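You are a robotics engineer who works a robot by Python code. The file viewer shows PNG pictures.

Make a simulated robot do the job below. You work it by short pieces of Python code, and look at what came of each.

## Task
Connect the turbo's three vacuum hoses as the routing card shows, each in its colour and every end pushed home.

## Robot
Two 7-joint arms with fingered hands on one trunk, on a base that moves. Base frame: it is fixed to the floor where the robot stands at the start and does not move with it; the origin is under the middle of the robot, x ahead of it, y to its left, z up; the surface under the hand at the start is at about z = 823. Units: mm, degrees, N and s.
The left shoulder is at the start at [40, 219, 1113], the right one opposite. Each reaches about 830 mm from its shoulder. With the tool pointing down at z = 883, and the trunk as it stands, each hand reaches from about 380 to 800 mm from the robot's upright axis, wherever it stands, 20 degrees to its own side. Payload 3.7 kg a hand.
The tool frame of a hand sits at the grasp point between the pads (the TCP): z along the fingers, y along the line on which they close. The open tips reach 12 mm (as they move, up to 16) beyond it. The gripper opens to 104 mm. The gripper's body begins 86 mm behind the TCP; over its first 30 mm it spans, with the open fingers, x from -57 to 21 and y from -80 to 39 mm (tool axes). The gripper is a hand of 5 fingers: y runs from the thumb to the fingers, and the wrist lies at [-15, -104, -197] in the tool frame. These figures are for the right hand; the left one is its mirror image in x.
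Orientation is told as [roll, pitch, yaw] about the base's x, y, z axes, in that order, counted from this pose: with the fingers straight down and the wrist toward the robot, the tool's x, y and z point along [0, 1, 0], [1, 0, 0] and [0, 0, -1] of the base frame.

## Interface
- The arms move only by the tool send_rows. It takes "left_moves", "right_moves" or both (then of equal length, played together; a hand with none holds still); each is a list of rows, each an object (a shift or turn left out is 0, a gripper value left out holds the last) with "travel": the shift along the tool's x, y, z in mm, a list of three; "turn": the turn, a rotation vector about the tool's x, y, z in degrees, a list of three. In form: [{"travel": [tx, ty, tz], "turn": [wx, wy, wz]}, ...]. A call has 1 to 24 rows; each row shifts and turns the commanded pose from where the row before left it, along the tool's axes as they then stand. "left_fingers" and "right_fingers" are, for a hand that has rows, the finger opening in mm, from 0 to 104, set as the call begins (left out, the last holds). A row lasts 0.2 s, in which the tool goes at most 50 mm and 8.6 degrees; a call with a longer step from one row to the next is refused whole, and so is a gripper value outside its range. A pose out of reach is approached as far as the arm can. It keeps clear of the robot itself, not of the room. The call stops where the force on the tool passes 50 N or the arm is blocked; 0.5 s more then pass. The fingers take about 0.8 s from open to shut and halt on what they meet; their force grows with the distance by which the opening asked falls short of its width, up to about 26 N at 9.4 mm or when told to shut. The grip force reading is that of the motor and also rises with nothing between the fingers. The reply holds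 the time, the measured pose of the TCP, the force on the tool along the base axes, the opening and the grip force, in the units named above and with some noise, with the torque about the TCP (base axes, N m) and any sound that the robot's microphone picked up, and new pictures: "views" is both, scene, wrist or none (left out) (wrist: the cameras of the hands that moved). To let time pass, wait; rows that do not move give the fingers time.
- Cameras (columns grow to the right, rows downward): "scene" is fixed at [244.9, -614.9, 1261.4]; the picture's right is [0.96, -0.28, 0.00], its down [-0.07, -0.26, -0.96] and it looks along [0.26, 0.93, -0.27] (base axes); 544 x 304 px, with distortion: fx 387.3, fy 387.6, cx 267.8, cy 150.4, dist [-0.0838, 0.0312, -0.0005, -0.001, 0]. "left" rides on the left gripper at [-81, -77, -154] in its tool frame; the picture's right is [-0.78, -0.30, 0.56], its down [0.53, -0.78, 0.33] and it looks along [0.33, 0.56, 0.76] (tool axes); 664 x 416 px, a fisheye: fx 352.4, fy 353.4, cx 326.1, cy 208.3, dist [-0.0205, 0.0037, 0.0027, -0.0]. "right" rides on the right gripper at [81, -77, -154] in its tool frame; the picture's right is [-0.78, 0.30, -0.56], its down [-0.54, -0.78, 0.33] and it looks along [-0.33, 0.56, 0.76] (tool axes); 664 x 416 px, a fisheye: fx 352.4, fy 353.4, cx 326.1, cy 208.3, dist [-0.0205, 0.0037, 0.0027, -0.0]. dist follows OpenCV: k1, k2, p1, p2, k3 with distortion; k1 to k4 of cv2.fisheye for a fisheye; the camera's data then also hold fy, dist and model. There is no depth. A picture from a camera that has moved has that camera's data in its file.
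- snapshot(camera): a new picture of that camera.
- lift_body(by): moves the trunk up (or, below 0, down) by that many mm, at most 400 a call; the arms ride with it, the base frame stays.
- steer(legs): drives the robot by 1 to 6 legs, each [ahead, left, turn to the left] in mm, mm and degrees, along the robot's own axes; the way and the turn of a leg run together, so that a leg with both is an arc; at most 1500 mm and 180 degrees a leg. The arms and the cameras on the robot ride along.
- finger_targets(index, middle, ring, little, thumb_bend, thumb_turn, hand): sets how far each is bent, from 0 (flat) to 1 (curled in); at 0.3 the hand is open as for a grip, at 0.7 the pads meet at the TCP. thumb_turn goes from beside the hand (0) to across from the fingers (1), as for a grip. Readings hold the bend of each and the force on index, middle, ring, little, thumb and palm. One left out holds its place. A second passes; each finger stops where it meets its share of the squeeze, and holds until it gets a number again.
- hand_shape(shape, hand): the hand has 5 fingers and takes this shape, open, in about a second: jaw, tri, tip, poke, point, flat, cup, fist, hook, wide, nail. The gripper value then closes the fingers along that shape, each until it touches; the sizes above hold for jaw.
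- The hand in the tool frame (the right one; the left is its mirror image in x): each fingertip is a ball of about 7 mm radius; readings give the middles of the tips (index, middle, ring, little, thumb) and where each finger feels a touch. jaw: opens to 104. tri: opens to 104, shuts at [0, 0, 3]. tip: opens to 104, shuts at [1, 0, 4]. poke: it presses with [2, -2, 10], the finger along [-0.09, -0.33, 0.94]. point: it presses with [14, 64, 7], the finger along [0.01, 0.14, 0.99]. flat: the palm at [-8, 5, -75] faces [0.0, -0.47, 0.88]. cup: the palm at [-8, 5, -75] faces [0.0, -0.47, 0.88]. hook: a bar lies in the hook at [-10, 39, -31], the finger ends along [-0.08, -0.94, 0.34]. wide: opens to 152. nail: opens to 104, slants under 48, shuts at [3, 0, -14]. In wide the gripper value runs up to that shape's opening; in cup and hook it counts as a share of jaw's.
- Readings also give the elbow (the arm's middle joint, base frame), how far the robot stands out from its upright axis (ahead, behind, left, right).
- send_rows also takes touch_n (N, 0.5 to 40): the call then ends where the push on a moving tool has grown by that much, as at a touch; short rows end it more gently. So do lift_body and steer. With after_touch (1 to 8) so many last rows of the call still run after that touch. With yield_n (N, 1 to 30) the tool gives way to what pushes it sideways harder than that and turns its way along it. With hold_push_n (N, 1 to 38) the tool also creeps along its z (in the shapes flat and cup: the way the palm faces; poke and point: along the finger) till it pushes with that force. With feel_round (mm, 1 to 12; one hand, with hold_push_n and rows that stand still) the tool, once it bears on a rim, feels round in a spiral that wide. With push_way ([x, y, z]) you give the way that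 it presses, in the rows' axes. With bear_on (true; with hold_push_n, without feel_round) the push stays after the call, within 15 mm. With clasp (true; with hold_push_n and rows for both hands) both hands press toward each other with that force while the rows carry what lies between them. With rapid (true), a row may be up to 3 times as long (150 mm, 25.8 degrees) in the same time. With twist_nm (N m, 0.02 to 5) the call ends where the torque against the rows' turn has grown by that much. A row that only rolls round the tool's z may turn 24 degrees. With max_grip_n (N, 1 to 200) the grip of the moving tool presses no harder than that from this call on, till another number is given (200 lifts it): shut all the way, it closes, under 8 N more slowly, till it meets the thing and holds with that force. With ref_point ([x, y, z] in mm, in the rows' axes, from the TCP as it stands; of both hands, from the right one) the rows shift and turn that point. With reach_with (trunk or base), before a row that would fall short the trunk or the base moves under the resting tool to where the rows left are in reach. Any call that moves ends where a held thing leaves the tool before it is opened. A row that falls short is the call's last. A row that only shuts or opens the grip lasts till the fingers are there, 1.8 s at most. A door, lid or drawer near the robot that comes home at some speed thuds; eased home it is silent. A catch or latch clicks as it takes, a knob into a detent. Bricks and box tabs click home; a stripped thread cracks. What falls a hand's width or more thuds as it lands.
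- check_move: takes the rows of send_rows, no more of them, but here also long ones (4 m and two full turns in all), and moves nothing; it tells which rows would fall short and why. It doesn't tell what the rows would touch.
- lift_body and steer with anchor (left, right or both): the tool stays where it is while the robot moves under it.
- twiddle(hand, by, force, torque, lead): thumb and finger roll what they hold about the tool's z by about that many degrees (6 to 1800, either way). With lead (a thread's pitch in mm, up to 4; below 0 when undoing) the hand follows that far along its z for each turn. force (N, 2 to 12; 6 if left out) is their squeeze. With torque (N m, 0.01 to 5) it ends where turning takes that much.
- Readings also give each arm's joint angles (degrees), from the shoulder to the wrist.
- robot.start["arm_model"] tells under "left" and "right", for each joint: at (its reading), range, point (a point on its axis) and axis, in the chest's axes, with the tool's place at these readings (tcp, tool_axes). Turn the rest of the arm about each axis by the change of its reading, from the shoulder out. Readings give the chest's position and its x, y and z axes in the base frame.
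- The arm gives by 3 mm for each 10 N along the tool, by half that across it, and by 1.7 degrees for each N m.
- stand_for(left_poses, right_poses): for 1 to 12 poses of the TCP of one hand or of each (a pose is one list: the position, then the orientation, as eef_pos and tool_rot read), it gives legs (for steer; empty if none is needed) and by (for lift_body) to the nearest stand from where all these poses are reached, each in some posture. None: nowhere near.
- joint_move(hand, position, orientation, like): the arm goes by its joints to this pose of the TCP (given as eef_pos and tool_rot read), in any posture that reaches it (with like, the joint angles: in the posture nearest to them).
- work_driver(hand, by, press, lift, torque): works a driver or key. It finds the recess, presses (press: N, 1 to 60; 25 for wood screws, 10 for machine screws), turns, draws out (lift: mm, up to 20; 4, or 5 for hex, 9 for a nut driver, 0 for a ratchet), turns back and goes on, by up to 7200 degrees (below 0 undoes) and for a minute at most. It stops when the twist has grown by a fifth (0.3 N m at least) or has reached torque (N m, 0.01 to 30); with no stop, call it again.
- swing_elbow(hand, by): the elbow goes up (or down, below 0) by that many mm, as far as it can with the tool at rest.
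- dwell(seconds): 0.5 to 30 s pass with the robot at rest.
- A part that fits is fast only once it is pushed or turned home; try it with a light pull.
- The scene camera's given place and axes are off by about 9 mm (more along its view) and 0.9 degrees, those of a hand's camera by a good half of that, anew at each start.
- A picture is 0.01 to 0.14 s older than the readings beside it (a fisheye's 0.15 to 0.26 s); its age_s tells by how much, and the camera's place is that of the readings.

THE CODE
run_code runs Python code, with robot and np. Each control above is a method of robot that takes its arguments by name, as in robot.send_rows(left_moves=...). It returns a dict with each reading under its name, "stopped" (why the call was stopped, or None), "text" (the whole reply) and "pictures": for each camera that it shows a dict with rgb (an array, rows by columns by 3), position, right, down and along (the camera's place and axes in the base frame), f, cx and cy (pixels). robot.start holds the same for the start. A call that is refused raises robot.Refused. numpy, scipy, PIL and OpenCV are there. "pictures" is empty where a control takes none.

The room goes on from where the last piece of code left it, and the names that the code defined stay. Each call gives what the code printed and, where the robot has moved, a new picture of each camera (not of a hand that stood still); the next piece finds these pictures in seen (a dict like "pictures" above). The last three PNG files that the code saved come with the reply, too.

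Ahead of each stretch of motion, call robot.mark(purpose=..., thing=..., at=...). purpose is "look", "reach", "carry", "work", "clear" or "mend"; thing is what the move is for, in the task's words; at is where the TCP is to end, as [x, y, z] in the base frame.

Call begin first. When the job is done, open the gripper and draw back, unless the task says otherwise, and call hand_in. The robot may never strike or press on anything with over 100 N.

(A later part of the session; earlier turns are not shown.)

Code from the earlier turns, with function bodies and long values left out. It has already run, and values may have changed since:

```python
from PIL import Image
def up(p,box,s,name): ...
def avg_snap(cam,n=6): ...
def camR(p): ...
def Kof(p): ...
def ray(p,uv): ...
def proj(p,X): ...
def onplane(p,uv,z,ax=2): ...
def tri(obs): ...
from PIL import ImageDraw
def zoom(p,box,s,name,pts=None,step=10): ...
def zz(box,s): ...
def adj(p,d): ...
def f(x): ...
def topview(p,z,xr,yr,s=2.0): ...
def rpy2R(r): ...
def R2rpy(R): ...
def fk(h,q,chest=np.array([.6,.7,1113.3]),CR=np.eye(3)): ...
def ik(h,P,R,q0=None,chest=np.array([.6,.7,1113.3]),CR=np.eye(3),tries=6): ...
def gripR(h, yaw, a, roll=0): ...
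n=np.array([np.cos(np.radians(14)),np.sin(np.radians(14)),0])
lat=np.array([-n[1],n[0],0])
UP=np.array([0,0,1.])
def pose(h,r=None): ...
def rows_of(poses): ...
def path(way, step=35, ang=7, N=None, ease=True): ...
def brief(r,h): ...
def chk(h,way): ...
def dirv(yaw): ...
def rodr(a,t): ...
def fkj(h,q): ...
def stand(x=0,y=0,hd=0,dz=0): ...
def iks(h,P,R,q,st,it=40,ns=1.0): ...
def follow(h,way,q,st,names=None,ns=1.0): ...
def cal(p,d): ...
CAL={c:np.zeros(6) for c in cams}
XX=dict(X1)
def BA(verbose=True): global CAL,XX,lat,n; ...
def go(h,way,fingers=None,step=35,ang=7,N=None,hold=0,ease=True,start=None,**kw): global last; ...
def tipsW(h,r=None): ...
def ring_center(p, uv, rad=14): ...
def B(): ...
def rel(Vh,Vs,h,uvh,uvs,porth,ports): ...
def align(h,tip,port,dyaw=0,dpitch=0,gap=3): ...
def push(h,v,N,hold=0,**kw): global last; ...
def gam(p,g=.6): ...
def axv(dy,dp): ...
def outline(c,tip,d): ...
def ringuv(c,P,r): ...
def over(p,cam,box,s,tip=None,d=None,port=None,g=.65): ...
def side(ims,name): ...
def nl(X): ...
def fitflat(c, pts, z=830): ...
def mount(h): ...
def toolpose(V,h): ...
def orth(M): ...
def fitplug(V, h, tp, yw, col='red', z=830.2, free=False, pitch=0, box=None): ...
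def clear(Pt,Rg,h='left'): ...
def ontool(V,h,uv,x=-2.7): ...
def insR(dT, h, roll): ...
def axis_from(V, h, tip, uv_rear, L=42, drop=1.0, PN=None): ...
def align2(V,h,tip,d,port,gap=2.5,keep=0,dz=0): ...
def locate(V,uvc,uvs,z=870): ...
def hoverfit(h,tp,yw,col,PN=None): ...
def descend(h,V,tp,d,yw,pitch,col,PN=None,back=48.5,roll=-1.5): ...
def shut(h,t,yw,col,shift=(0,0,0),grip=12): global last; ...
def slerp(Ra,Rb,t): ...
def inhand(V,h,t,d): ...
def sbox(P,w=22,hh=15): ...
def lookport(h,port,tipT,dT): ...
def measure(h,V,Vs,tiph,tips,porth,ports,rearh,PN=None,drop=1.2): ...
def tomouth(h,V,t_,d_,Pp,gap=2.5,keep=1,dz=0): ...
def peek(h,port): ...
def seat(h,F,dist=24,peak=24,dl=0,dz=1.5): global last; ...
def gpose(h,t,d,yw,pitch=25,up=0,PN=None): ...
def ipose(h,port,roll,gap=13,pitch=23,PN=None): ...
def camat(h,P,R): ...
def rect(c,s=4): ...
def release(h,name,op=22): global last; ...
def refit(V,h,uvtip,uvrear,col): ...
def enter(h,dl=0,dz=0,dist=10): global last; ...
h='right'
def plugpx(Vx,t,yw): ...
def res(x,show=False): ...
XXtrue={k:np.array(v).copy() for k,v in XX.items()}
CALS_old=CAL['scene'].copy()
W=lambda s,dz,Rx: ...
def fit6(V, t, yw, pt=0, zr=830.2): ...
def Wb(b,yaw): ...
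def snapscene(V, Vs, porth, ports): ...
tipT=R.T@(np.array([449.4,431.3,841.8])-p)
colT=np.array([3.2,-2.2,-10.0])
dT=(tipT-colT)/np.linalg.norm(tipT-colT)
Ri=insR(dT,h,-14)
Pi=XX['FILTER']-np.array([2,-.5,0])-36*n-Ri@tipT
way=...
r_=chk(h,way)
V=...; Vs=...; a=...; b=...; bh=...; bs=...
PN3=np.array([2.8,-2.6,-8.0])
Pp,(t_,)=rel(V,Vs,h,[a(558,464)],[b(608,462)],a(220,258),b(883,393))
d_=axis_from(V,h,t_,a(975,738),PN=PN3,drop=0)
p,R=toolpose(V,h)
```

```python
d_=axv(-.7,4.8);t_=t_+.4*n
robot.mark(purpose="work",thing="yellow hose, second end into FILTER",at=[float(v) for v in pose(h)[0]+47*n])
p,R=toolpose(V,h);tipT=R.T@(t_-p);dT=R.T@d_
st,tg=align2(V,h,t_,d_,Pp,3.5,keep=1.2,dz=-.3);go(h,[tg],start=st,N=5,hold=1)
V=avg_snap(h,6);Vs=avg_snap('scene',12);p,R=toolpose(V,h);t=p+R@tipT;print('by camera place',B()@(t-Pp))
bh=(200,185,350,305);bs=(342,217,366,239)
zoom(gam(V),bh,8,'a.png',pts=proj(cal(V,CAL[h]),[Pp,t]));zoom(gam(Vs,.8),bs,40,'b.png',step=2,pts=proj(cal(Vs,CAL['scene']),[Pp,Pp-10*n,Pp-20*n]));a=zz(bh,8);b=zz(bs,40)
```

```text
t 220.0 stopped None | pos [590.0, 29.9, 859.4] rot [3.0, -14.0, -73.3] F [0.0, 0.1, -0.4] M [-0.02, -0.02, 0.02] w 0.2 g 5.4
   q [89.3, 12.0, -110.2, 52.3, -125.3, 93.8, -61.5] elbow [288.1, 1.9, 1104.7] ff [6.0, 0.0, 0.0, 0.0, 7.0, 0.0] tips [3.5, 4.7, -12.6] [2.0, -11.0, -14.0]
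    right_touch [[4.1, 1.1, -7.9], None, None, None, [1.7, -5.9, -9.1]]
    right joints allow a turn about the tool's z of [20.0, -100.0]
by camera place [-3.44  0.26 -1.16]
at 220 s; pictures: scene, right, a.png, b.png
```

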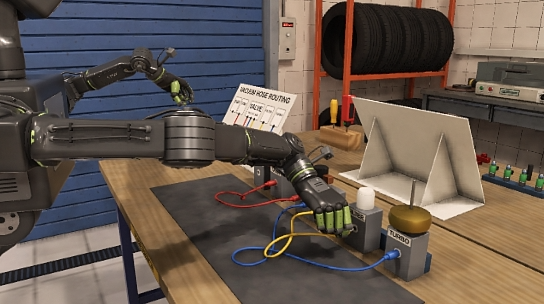

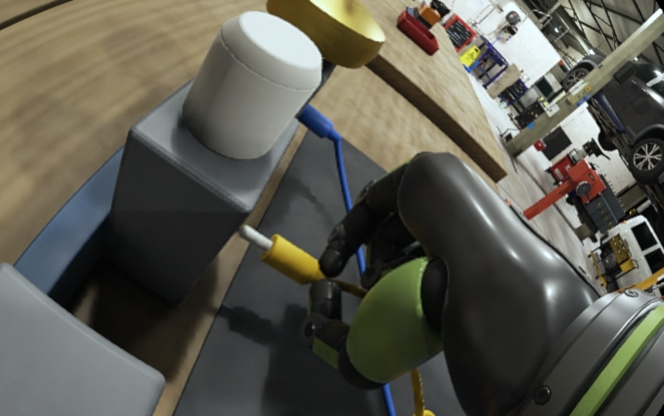

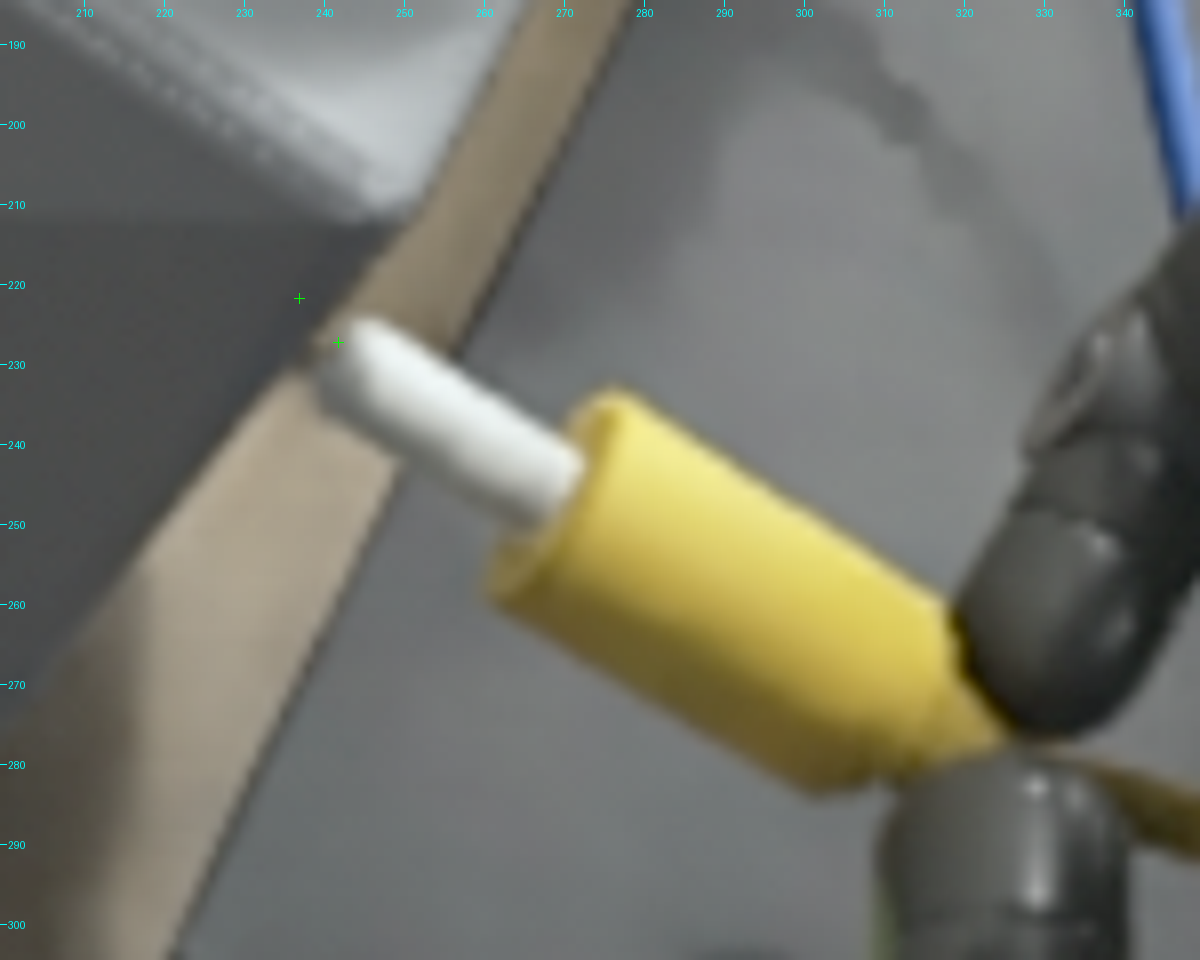

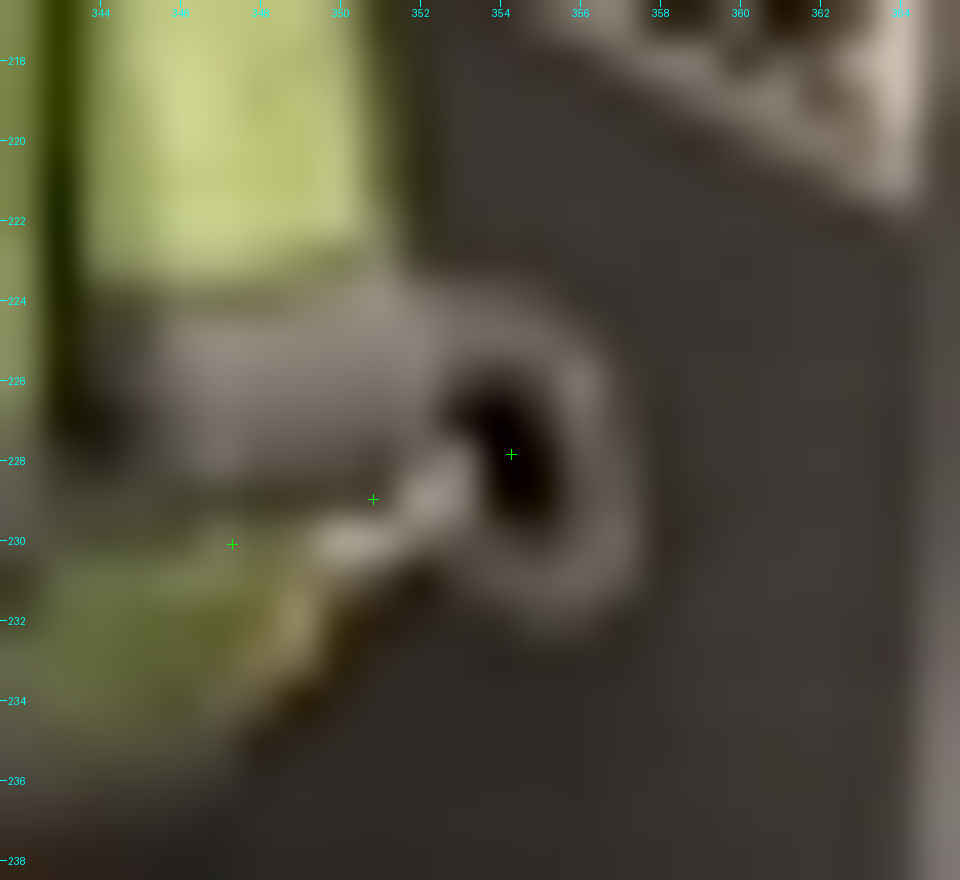

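```python
p,R=pose(h)
rows=[dict(travel=[float(x) for x in R.T@(-.2*lat+1.1*UP+.8*n)])]+[dict(travel=[float(x) for x in R.T@(10.4/8*n)])]*8
last=robot.send_rows(right_moves=rows,touch_n=7);brief(last,h);F=B()@last[h+'_force'];print('moved',B()@(pose(h)[0]-p),'F',F)
V=avg_snap(h,6);Vs=avg_snap('scene',12);p,R=toolpose(V,h);print('tip by kinematics',B()@(p+R@tipT-Pp))
bh=(220,195,370,315)
zoom(gam(V),bh,8,'a.png');zoom(gam(Vs,.8),bs,40,'b.png',step=2,pts=proj(cal(Vs,CAL['scene']),[Pp,Pp-10*n,Pp-20*n]))
```

```text
t 222.3 stopped None | pos [598.9, 31.3, 860.5] rot [3.0, -14.0, -73.6] F [-2.9, -2.6, 0.2] M [0.02, -0.01, -0.05] w 0.2 g 11.9
   q [88.7, 9.6, -110.1, 46.8, -125.2, 92.2, -64.0] elbow [288.8, 15.1, 1100.7] ff [11.8, 0.1, 0.0, 0.0, 10.2, 0.0] tips [6.7, 6.5, -11.8] [3.0, -11.5, -13.9]
    right_touch [[9.7, 1.3, -8.1], None, None, None, [3.1, -6.3, -8.3]]
    right joints allow a turn about the tool's z of [10.0, -100.0]
moved [ 8.97 -0.81  1.1 ] F [-3.45 -1.82  0.2 ]
tip by kinematics [ 8.57 -2.68 -0.23]
at 222 s; pictures: scene, right, a.png, b.png
```

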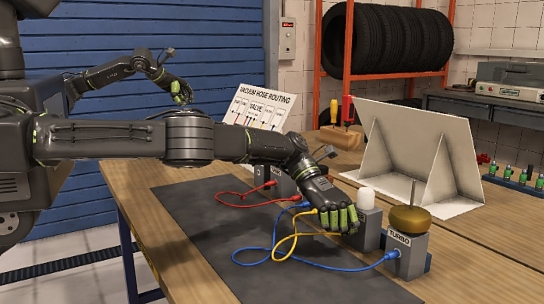

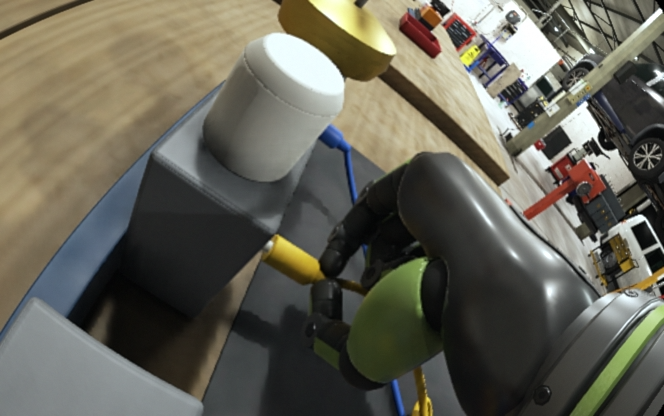

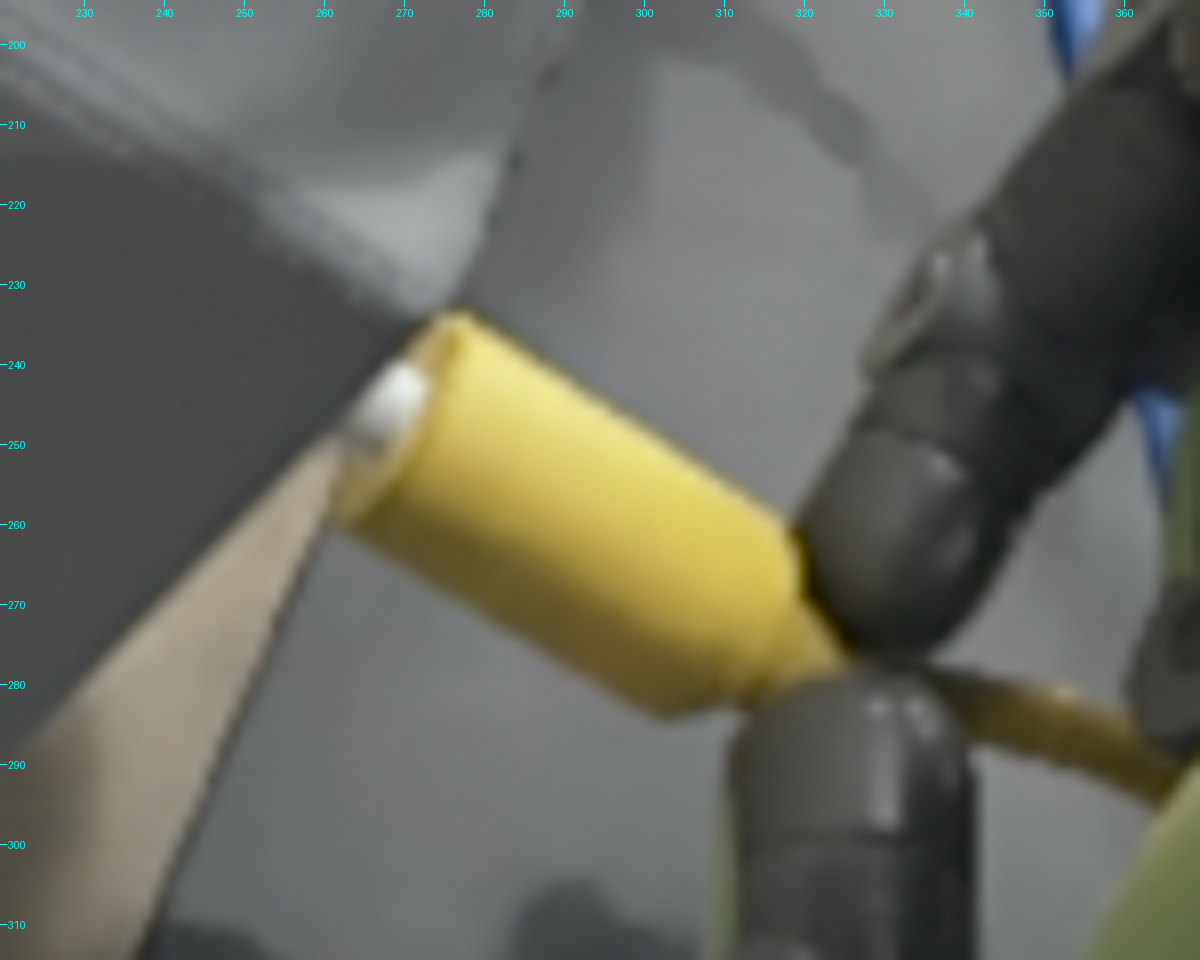

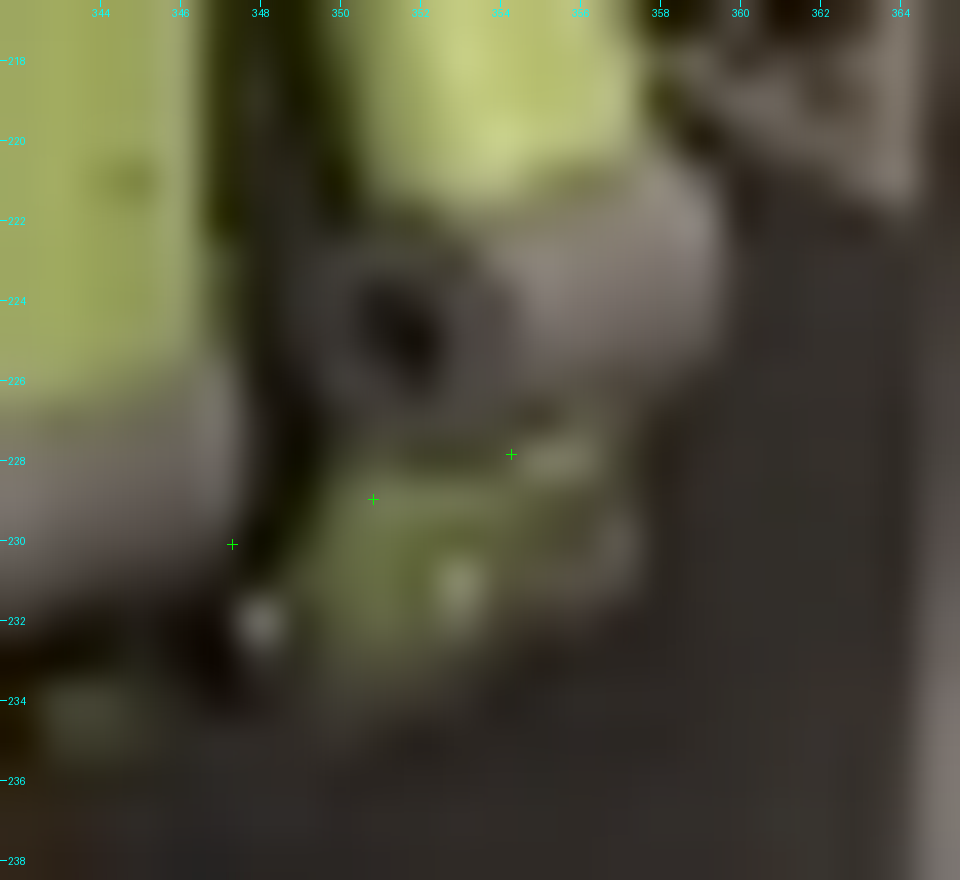

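```python
hd,F=seat(h,F,dist=25,peak=31,dl=-.5,dz=.8);print(hd)
V=avg_snap(h,6);Vs=avg_snap('scene',12);p,R=toolpose(V,h);print('tip by kinematics',B()@(p+R@tipT-Pp))
zoom(gam(V),(240,195,390,315),8,'a.png');zoom(gam(Vs,.8),(330,205,380,245),20,'b.png',step=5)
ft=np.array(last['right_fingertips'])[[0,4]];print('tips',[B()@(p+R@x-Pp) for x in ft])
```

```text
t 225.0 stopped stopped in row 11 (right hand): the force on the tool changed by as much as was asked; the commanded pose now lies on the row's line, as far along as the tool got | pos [609.4, 32.3, 861.2] rot [2.3, -14.1, -73.4] F [-3.6, -1.9, 2.1] M [0.03, -0.08, -0.04] w 0.2 g 12.1
   q [87.6, 6.1, -110.1, 39.1, -124.8, 90.3, -67.9] elbow [291.4, 36.4, 1096.0] ff [17.0, 0.0, 0.0, 0.0, 15.2, 0.1] tips [5.2, 5.9, -11.9] [0.5, -10.5, -14.6]
    right_touch [[8.2, 1.6, -8.1], None, None, None, [1.9, -5.8, -9.8]]
    right joints allow a turn about the tool's z of [10.0, -100.0]
    heard snap
    stopped in row 11 (right hand) the force on the tool changed by as much as was asked; the commanded pose now lies on the row's line, as far along as the tool got
moved [10.43 -1.58  0.7 ] F [-3.95 -0.97  2.1 ]
snap
tip by kinematics [17.7  -1.49 -0.69]
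tips [array([-27.87,  -6.85,   5.5 ]), array([-33.4 ,   9.43,   3.88])]
at 225 s; pictures: scene, right, a.png, b.png
```

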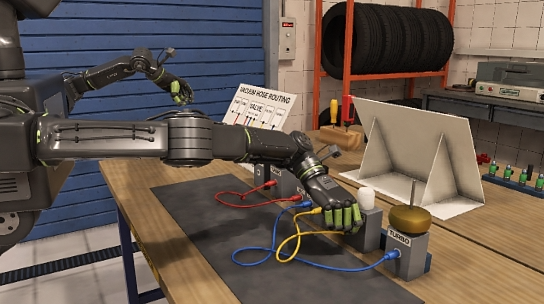

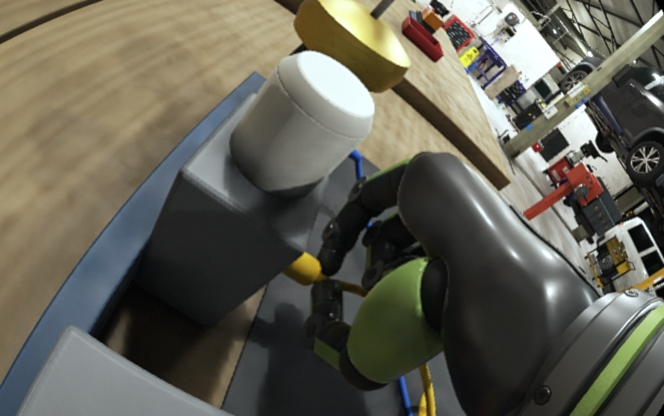

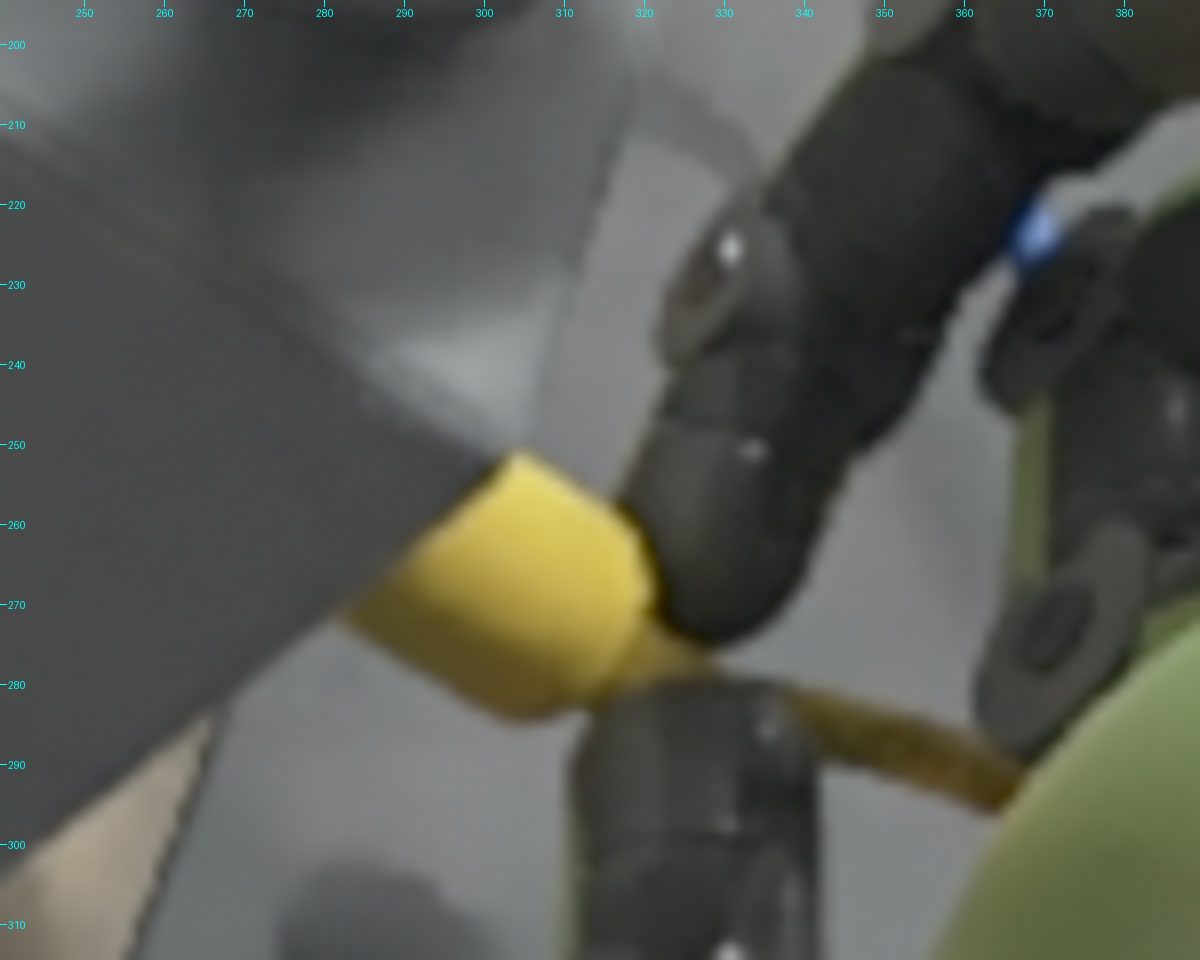

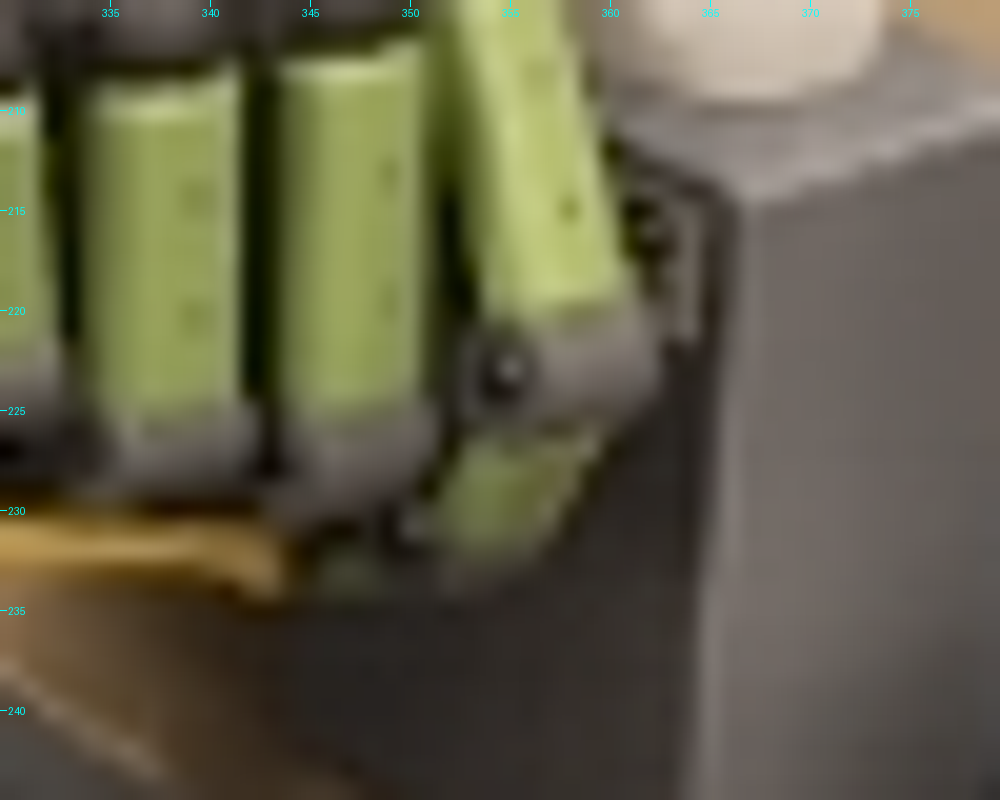

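```python
push(h,-6*n,4,hold=2)
V=avg_snap(h,6);zoom(gam(V),(240,195,390,315),8,'a.png')
```

```text
t 226.3 stopped None | pos [607.7, 34.6, 861.0] rot [3.2, -14.0, -72.8] F [6.4, 1.2, -0.8] M [-0.01, 0.06, -0.11] w 0.2 g 12.2
   q [88.5, 8.4, -110.1, 44.3, -125.1, 91.1, -65.4] elbow [289.6, 23.9, 1098.8] ff [14.6, 0.0, 0.0, 0.0, 13.6, 0.0] tips [6.4, 6.5, -11.9] [3.2, -10.8, -14.8]
    left_mean force [0.28, -0.25, -0.16]
    right_mean force [7.13, 0.89, 0.58]
    right_touch [[8.6, 1.5, -7.0], None, None, None, [4.4, -6.7, -8.0]]
    right joints allow a turn about the tool's z of [10.0, -100.0]
   F(n,lat,up) [ 7.13 -0.87  0.58] moved [-1.09  2.64 -0.2 ]
at 226 s; pictures: scene, a.png
```

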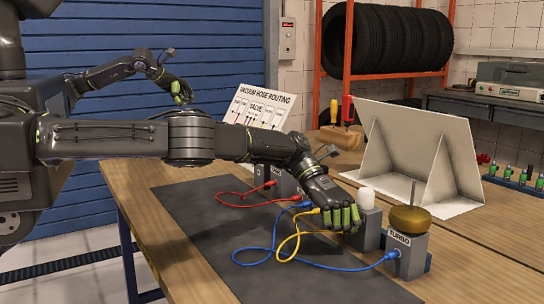

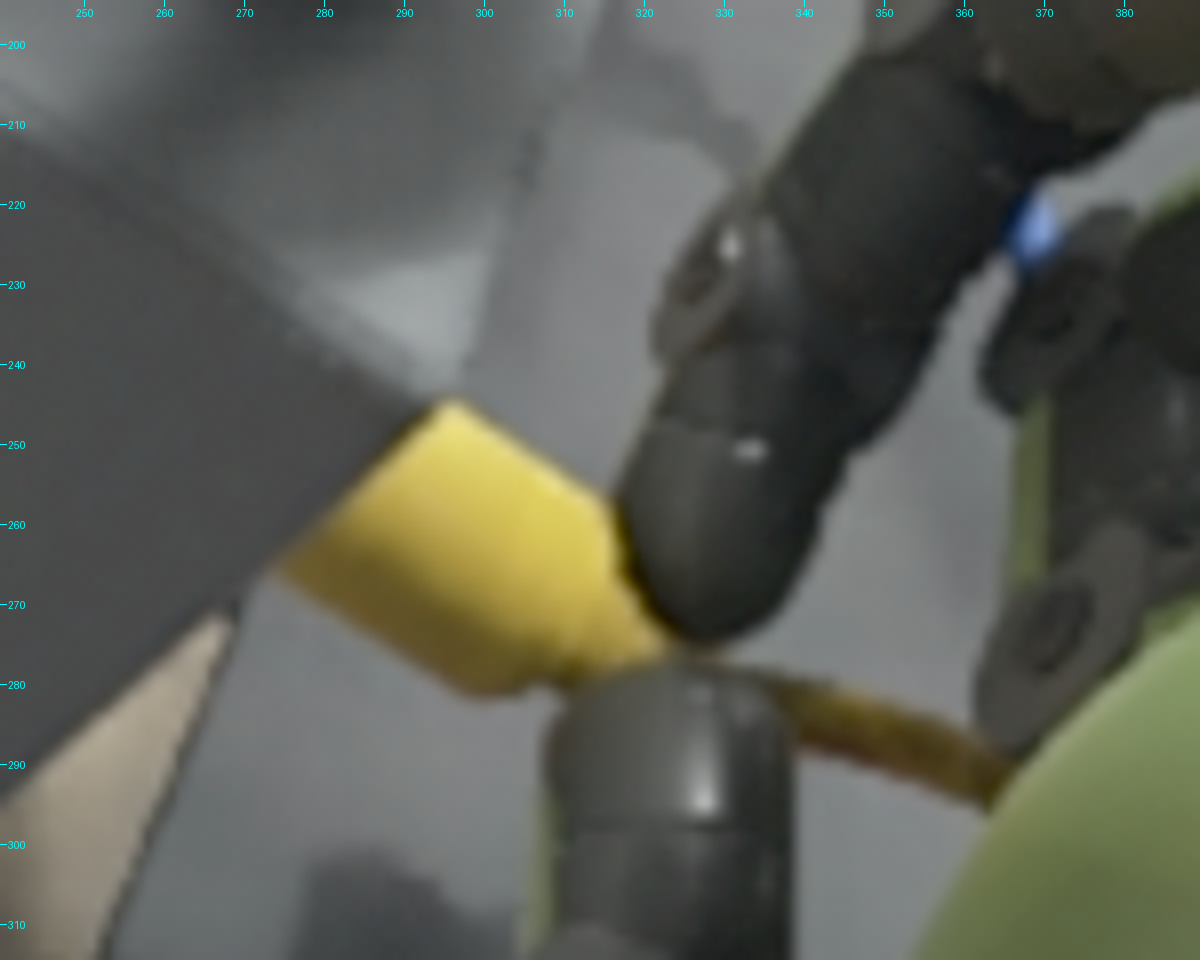

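```python
release(h,"yellow hose, second end in FILTER",op=22)
p,R=pose(h)
R1=gripR(h,14,10,-10)
go(h,[(p-20*R[:,2]-10*n,R),(p-60*n+[0,0,48],R1)],step=20)
V=avg_snap(h,8);Vs=avg_snap('scene',14)
u=proj(cal(V,CAL[h]),Pp).round().astype(int)
zoom(gam(V,.65),(int(u[0])-50,int(u[1])-50,int(u[0])+100,int(u[1])+70),8,'a.png');zoom(gam(Vs,.8),(325,200,415,275),12,'b.png')
```

```text
t 228.9 stopped None | pos [550.5, 19.5, 909.2] rot [9.9, -10.3, -76.3] F [0.3, -0.3, -0.8] M [0.0, -0.02, -0.02] w 22.5 g 0.1
   q [96.3, 24.9, -107.2, 76.5, -123.7, 99.6, -49.9] elbow [267.2, -63.8, 1141.9] ff [0.1, 0.0, 0.0, 0.0, 0.0, 0.0] tips [1.6, 18.8, -13.7] [2.5, -18.2, -13.9]
    right joints allow a turn about the tool's z of [60.0, -100.0]
at 229 s; pictures: scene, right, a.png, b.png
```

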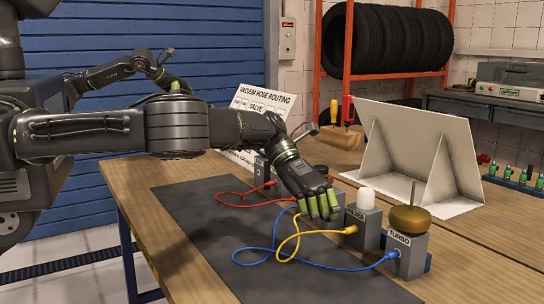

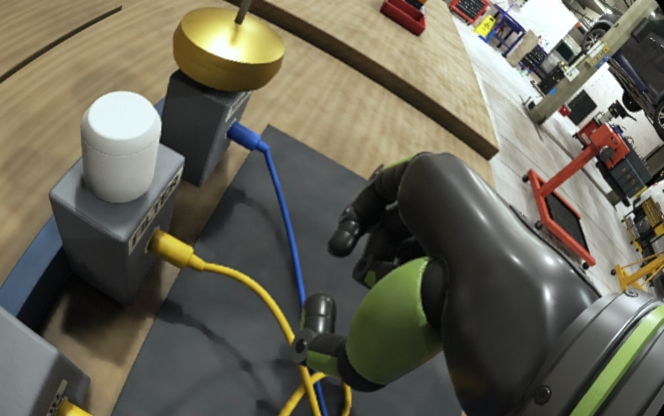

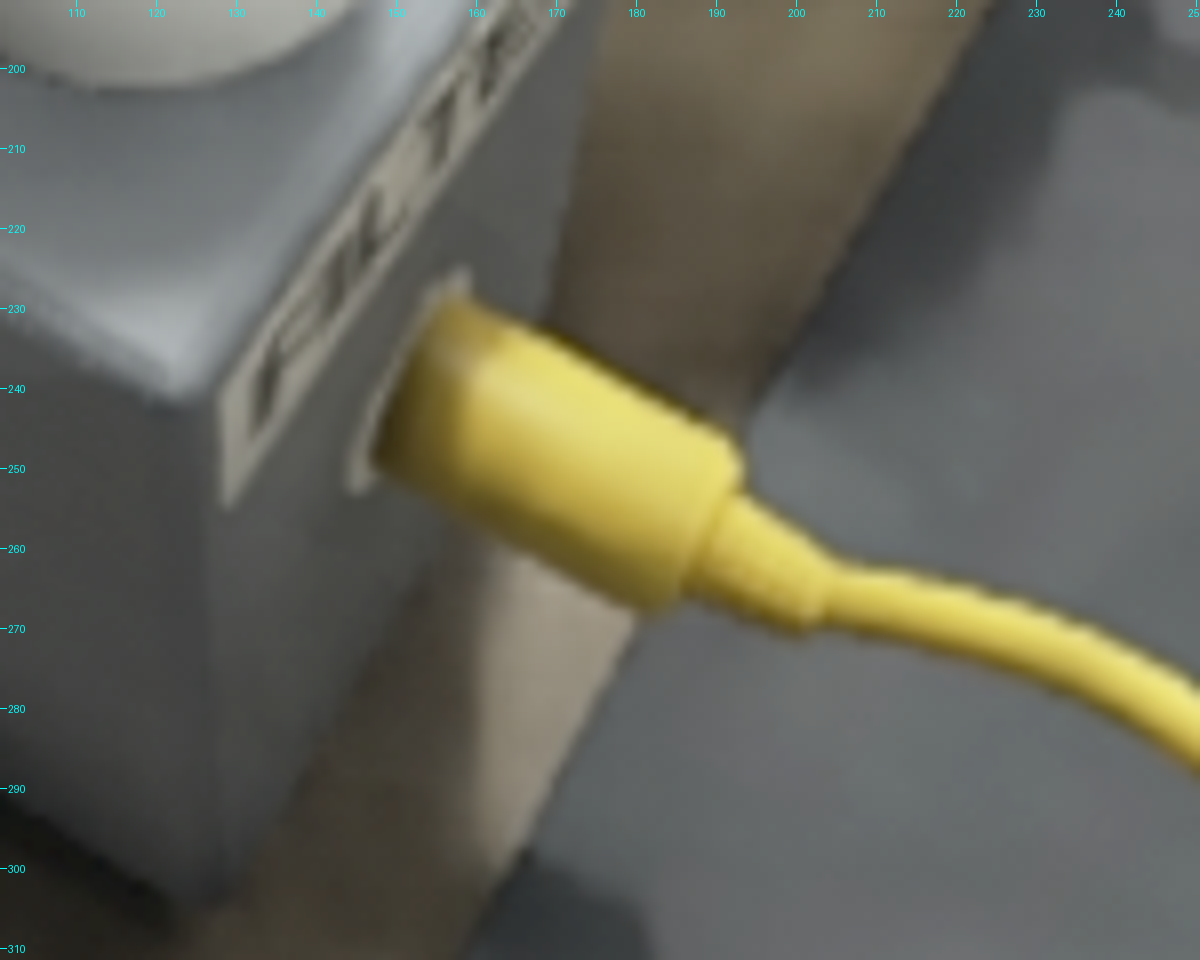

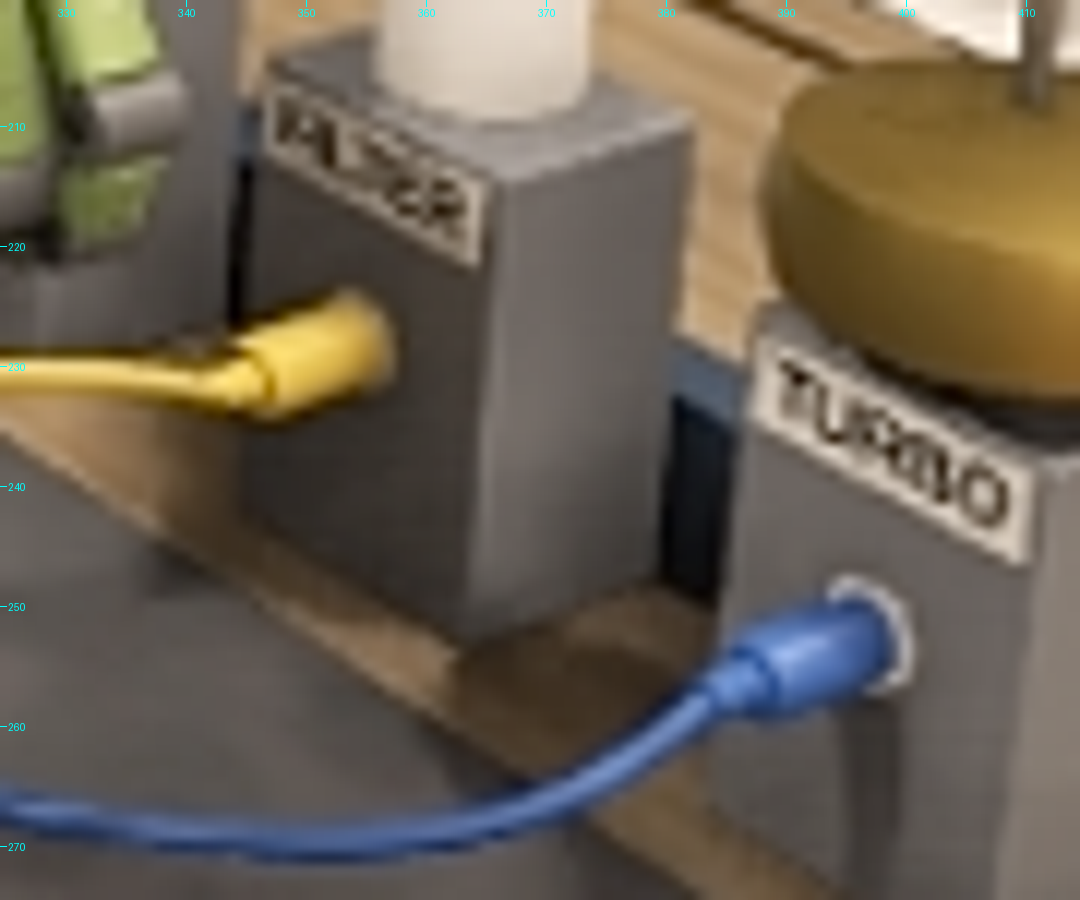

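```python
p,R=pose(h);Re=gripR(h,35,12,0);Pe=np.array([400,20,1070.])
robot.mark(purpose="clear",thing="vacuum hoses",at=[float(v) for v in Pe])
way=[(p-25*n+[0,0,55],slerp(R,Re,.25)),(Pe,Re)]
r_=chk(h,way)
if 'every row is in reach' in r_['text']:
    rows=rows_of(path([(p,R)]+way))
    last=robot.send_rows(right_moves=rows,left_moves=[dict(travel=[0,0,0])]*len(rows),right_fingers=100,left_fingers=100);brief(last,h)
    V=avg_snap(h,8);Vs=avg_snap('scene',16)
    zoom(gam(Vs,.8),(205,155,435,285),6,'a.png',step=1000);Image.fromarray(gam(V,.7)['rgb']).resize((1328,832),Image.BICUBIC).save('b.png')
    cs=cal(Vs,CALS_old);ims=[]
    for k in ['TANK','VAC','OUT','AIR','FILTER','TURBO']:
        u=proj(cs,XXtrue[k]).round().astype(int);box=(int(u[0])-16,int(u[1])-10,int(u[0])+8,int(u[1])+12)
        im=Image.fromarray(gam(Vs,.8)['rgb']).crop(box).resize((288,264),Image.BICUBIC);D=ImageDraw.Draw(im)
        o=outline(cs,XXtrue[k]+16*n,n)[-2];D.line([((x+.5-box[0])*12,(y+.5-box[1])*12) for x,y in list(o)+[o[0]]],fill=(0,255,0));D.text((4,4),k);ims.append(im)
    side(ims,'c.png')
```

```text
every row is in reach
right fingertips at the last pose, as now bent (base frame): [[407.0, 4.0, 1083.0], [380.0, 12.0, 1113.0], [364.0, 5.0, 1118.0], [354.0, -1.0, 1122.0], [387.0, 35.0, 1085.0]]
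t 231.4 stopped None | pos [399.6, 20.4, 1069.9] rot [12.4, 0.1, -55.2] F [-0.5, -0.3, -0.6] M [-0.01, 0.01, -0.03] w 94.0 g 0.1
   q [119.9, 51.4, -96.4, 117.6, -104.2, 105.1, -61.3] elbow [162.5, -186.1, 1218.0] ff [0.1, 0.1, 0.0, 0.0, 0.0, 0.0] tips [-0.1, 56.6, 3.4] [0.1, -58.1, 2.5]
    left joints allow a turn about the tool's z of [50.0, -290.0]
    right joints allow a turn about the tool's z of [260.0, -90.0]
at 241 s; pictures: scene, right, left, a.png, b.png, c.png
```

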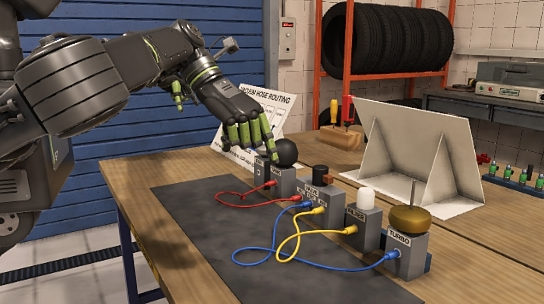

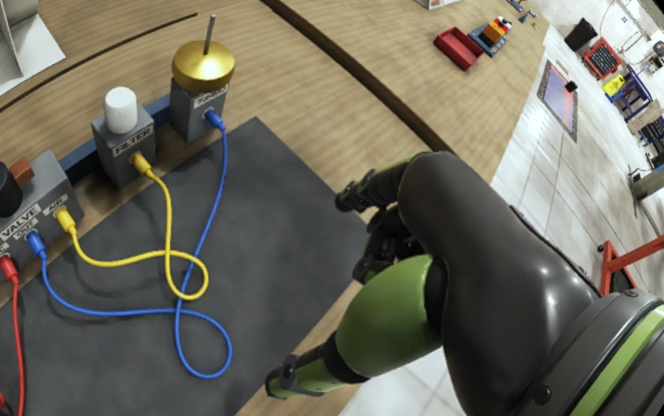

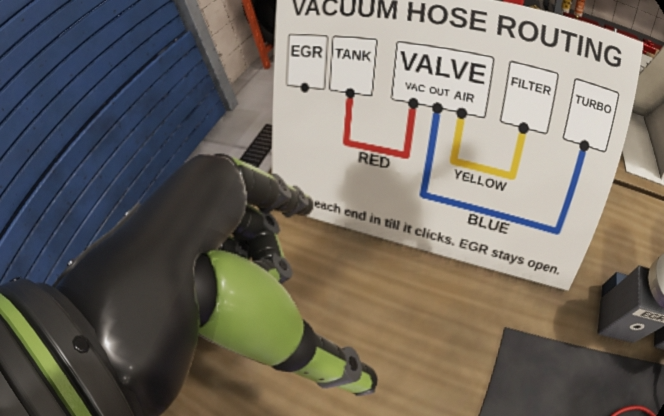

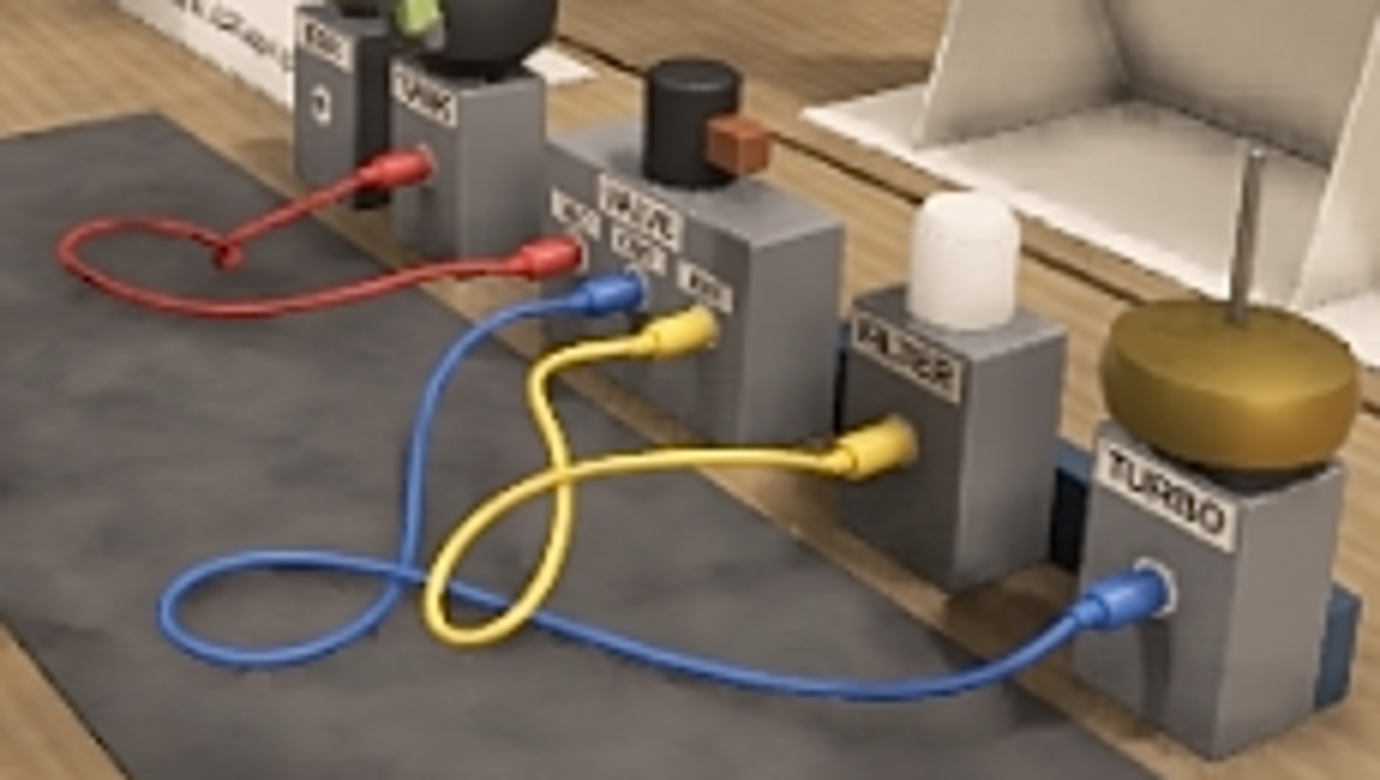

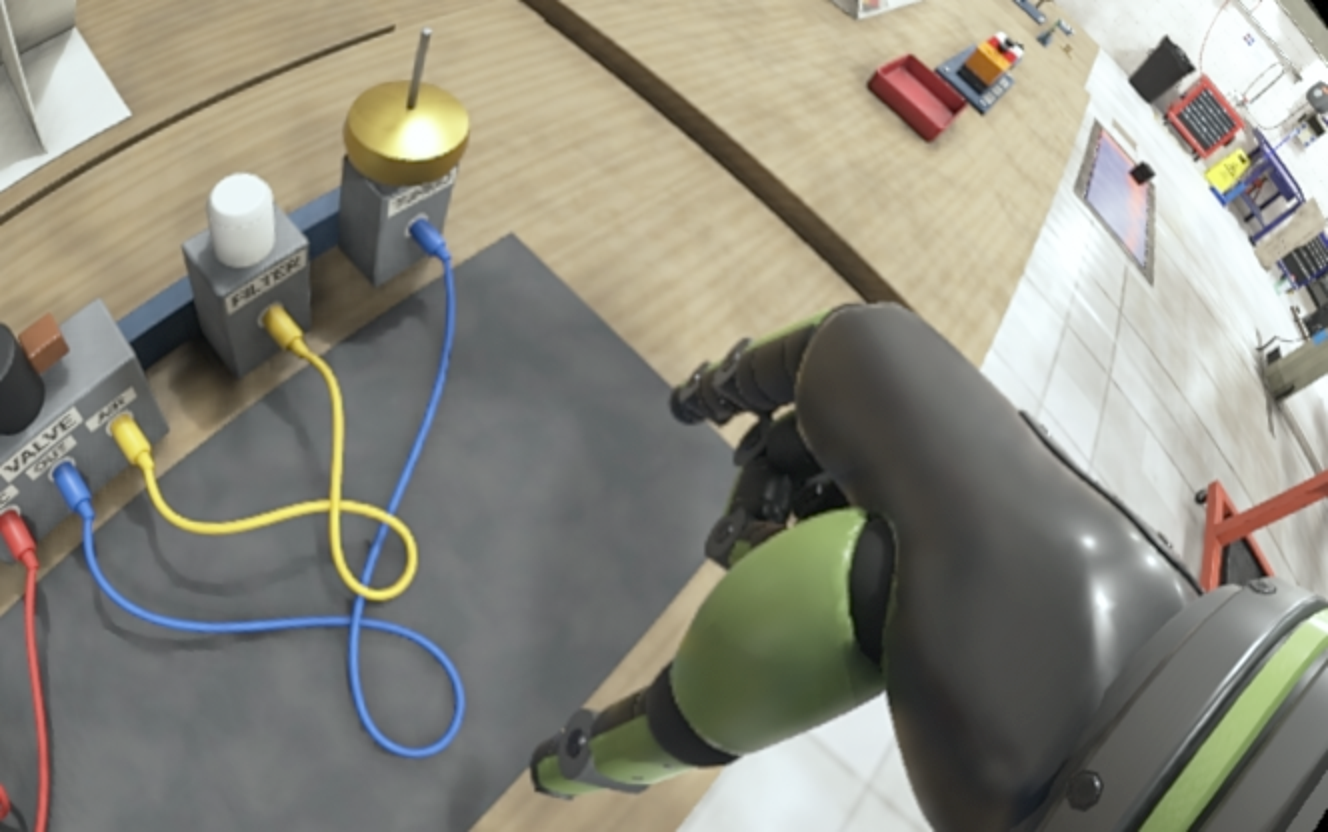

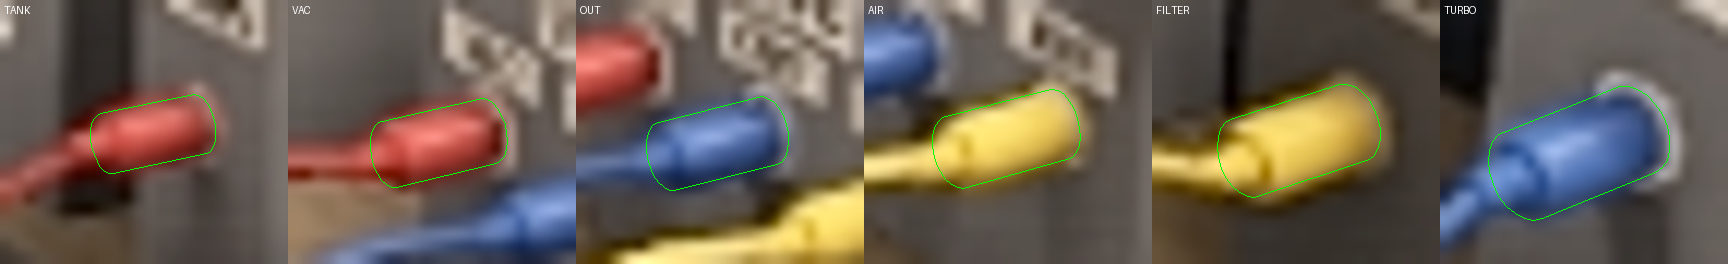

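```python
Vs2=avg_snap('scene',20);V2=avg_snap('right',6);VL2=avg_snap('left',6)
zoom(gam(Vs2,.8),(208,172,288,214),16,'a.png',step=5)
side([Image.fromarray(gam(V2,.7)['rgb']).crop((0,300,120,416)).resize((720,696),Image.BICUBIC),Image.fromarray(gam(VL2,.7)['rgb']).crop((544,300,664,416)).resize((720,696),Image.BICUBIC)],'b.png')
print(np.abs(Vs2['rgb'].astype(int)-Vs['rgb'])[160:290,200:430].max())
```

```text
2
at 256 s; pictures: a.png, b.png
```

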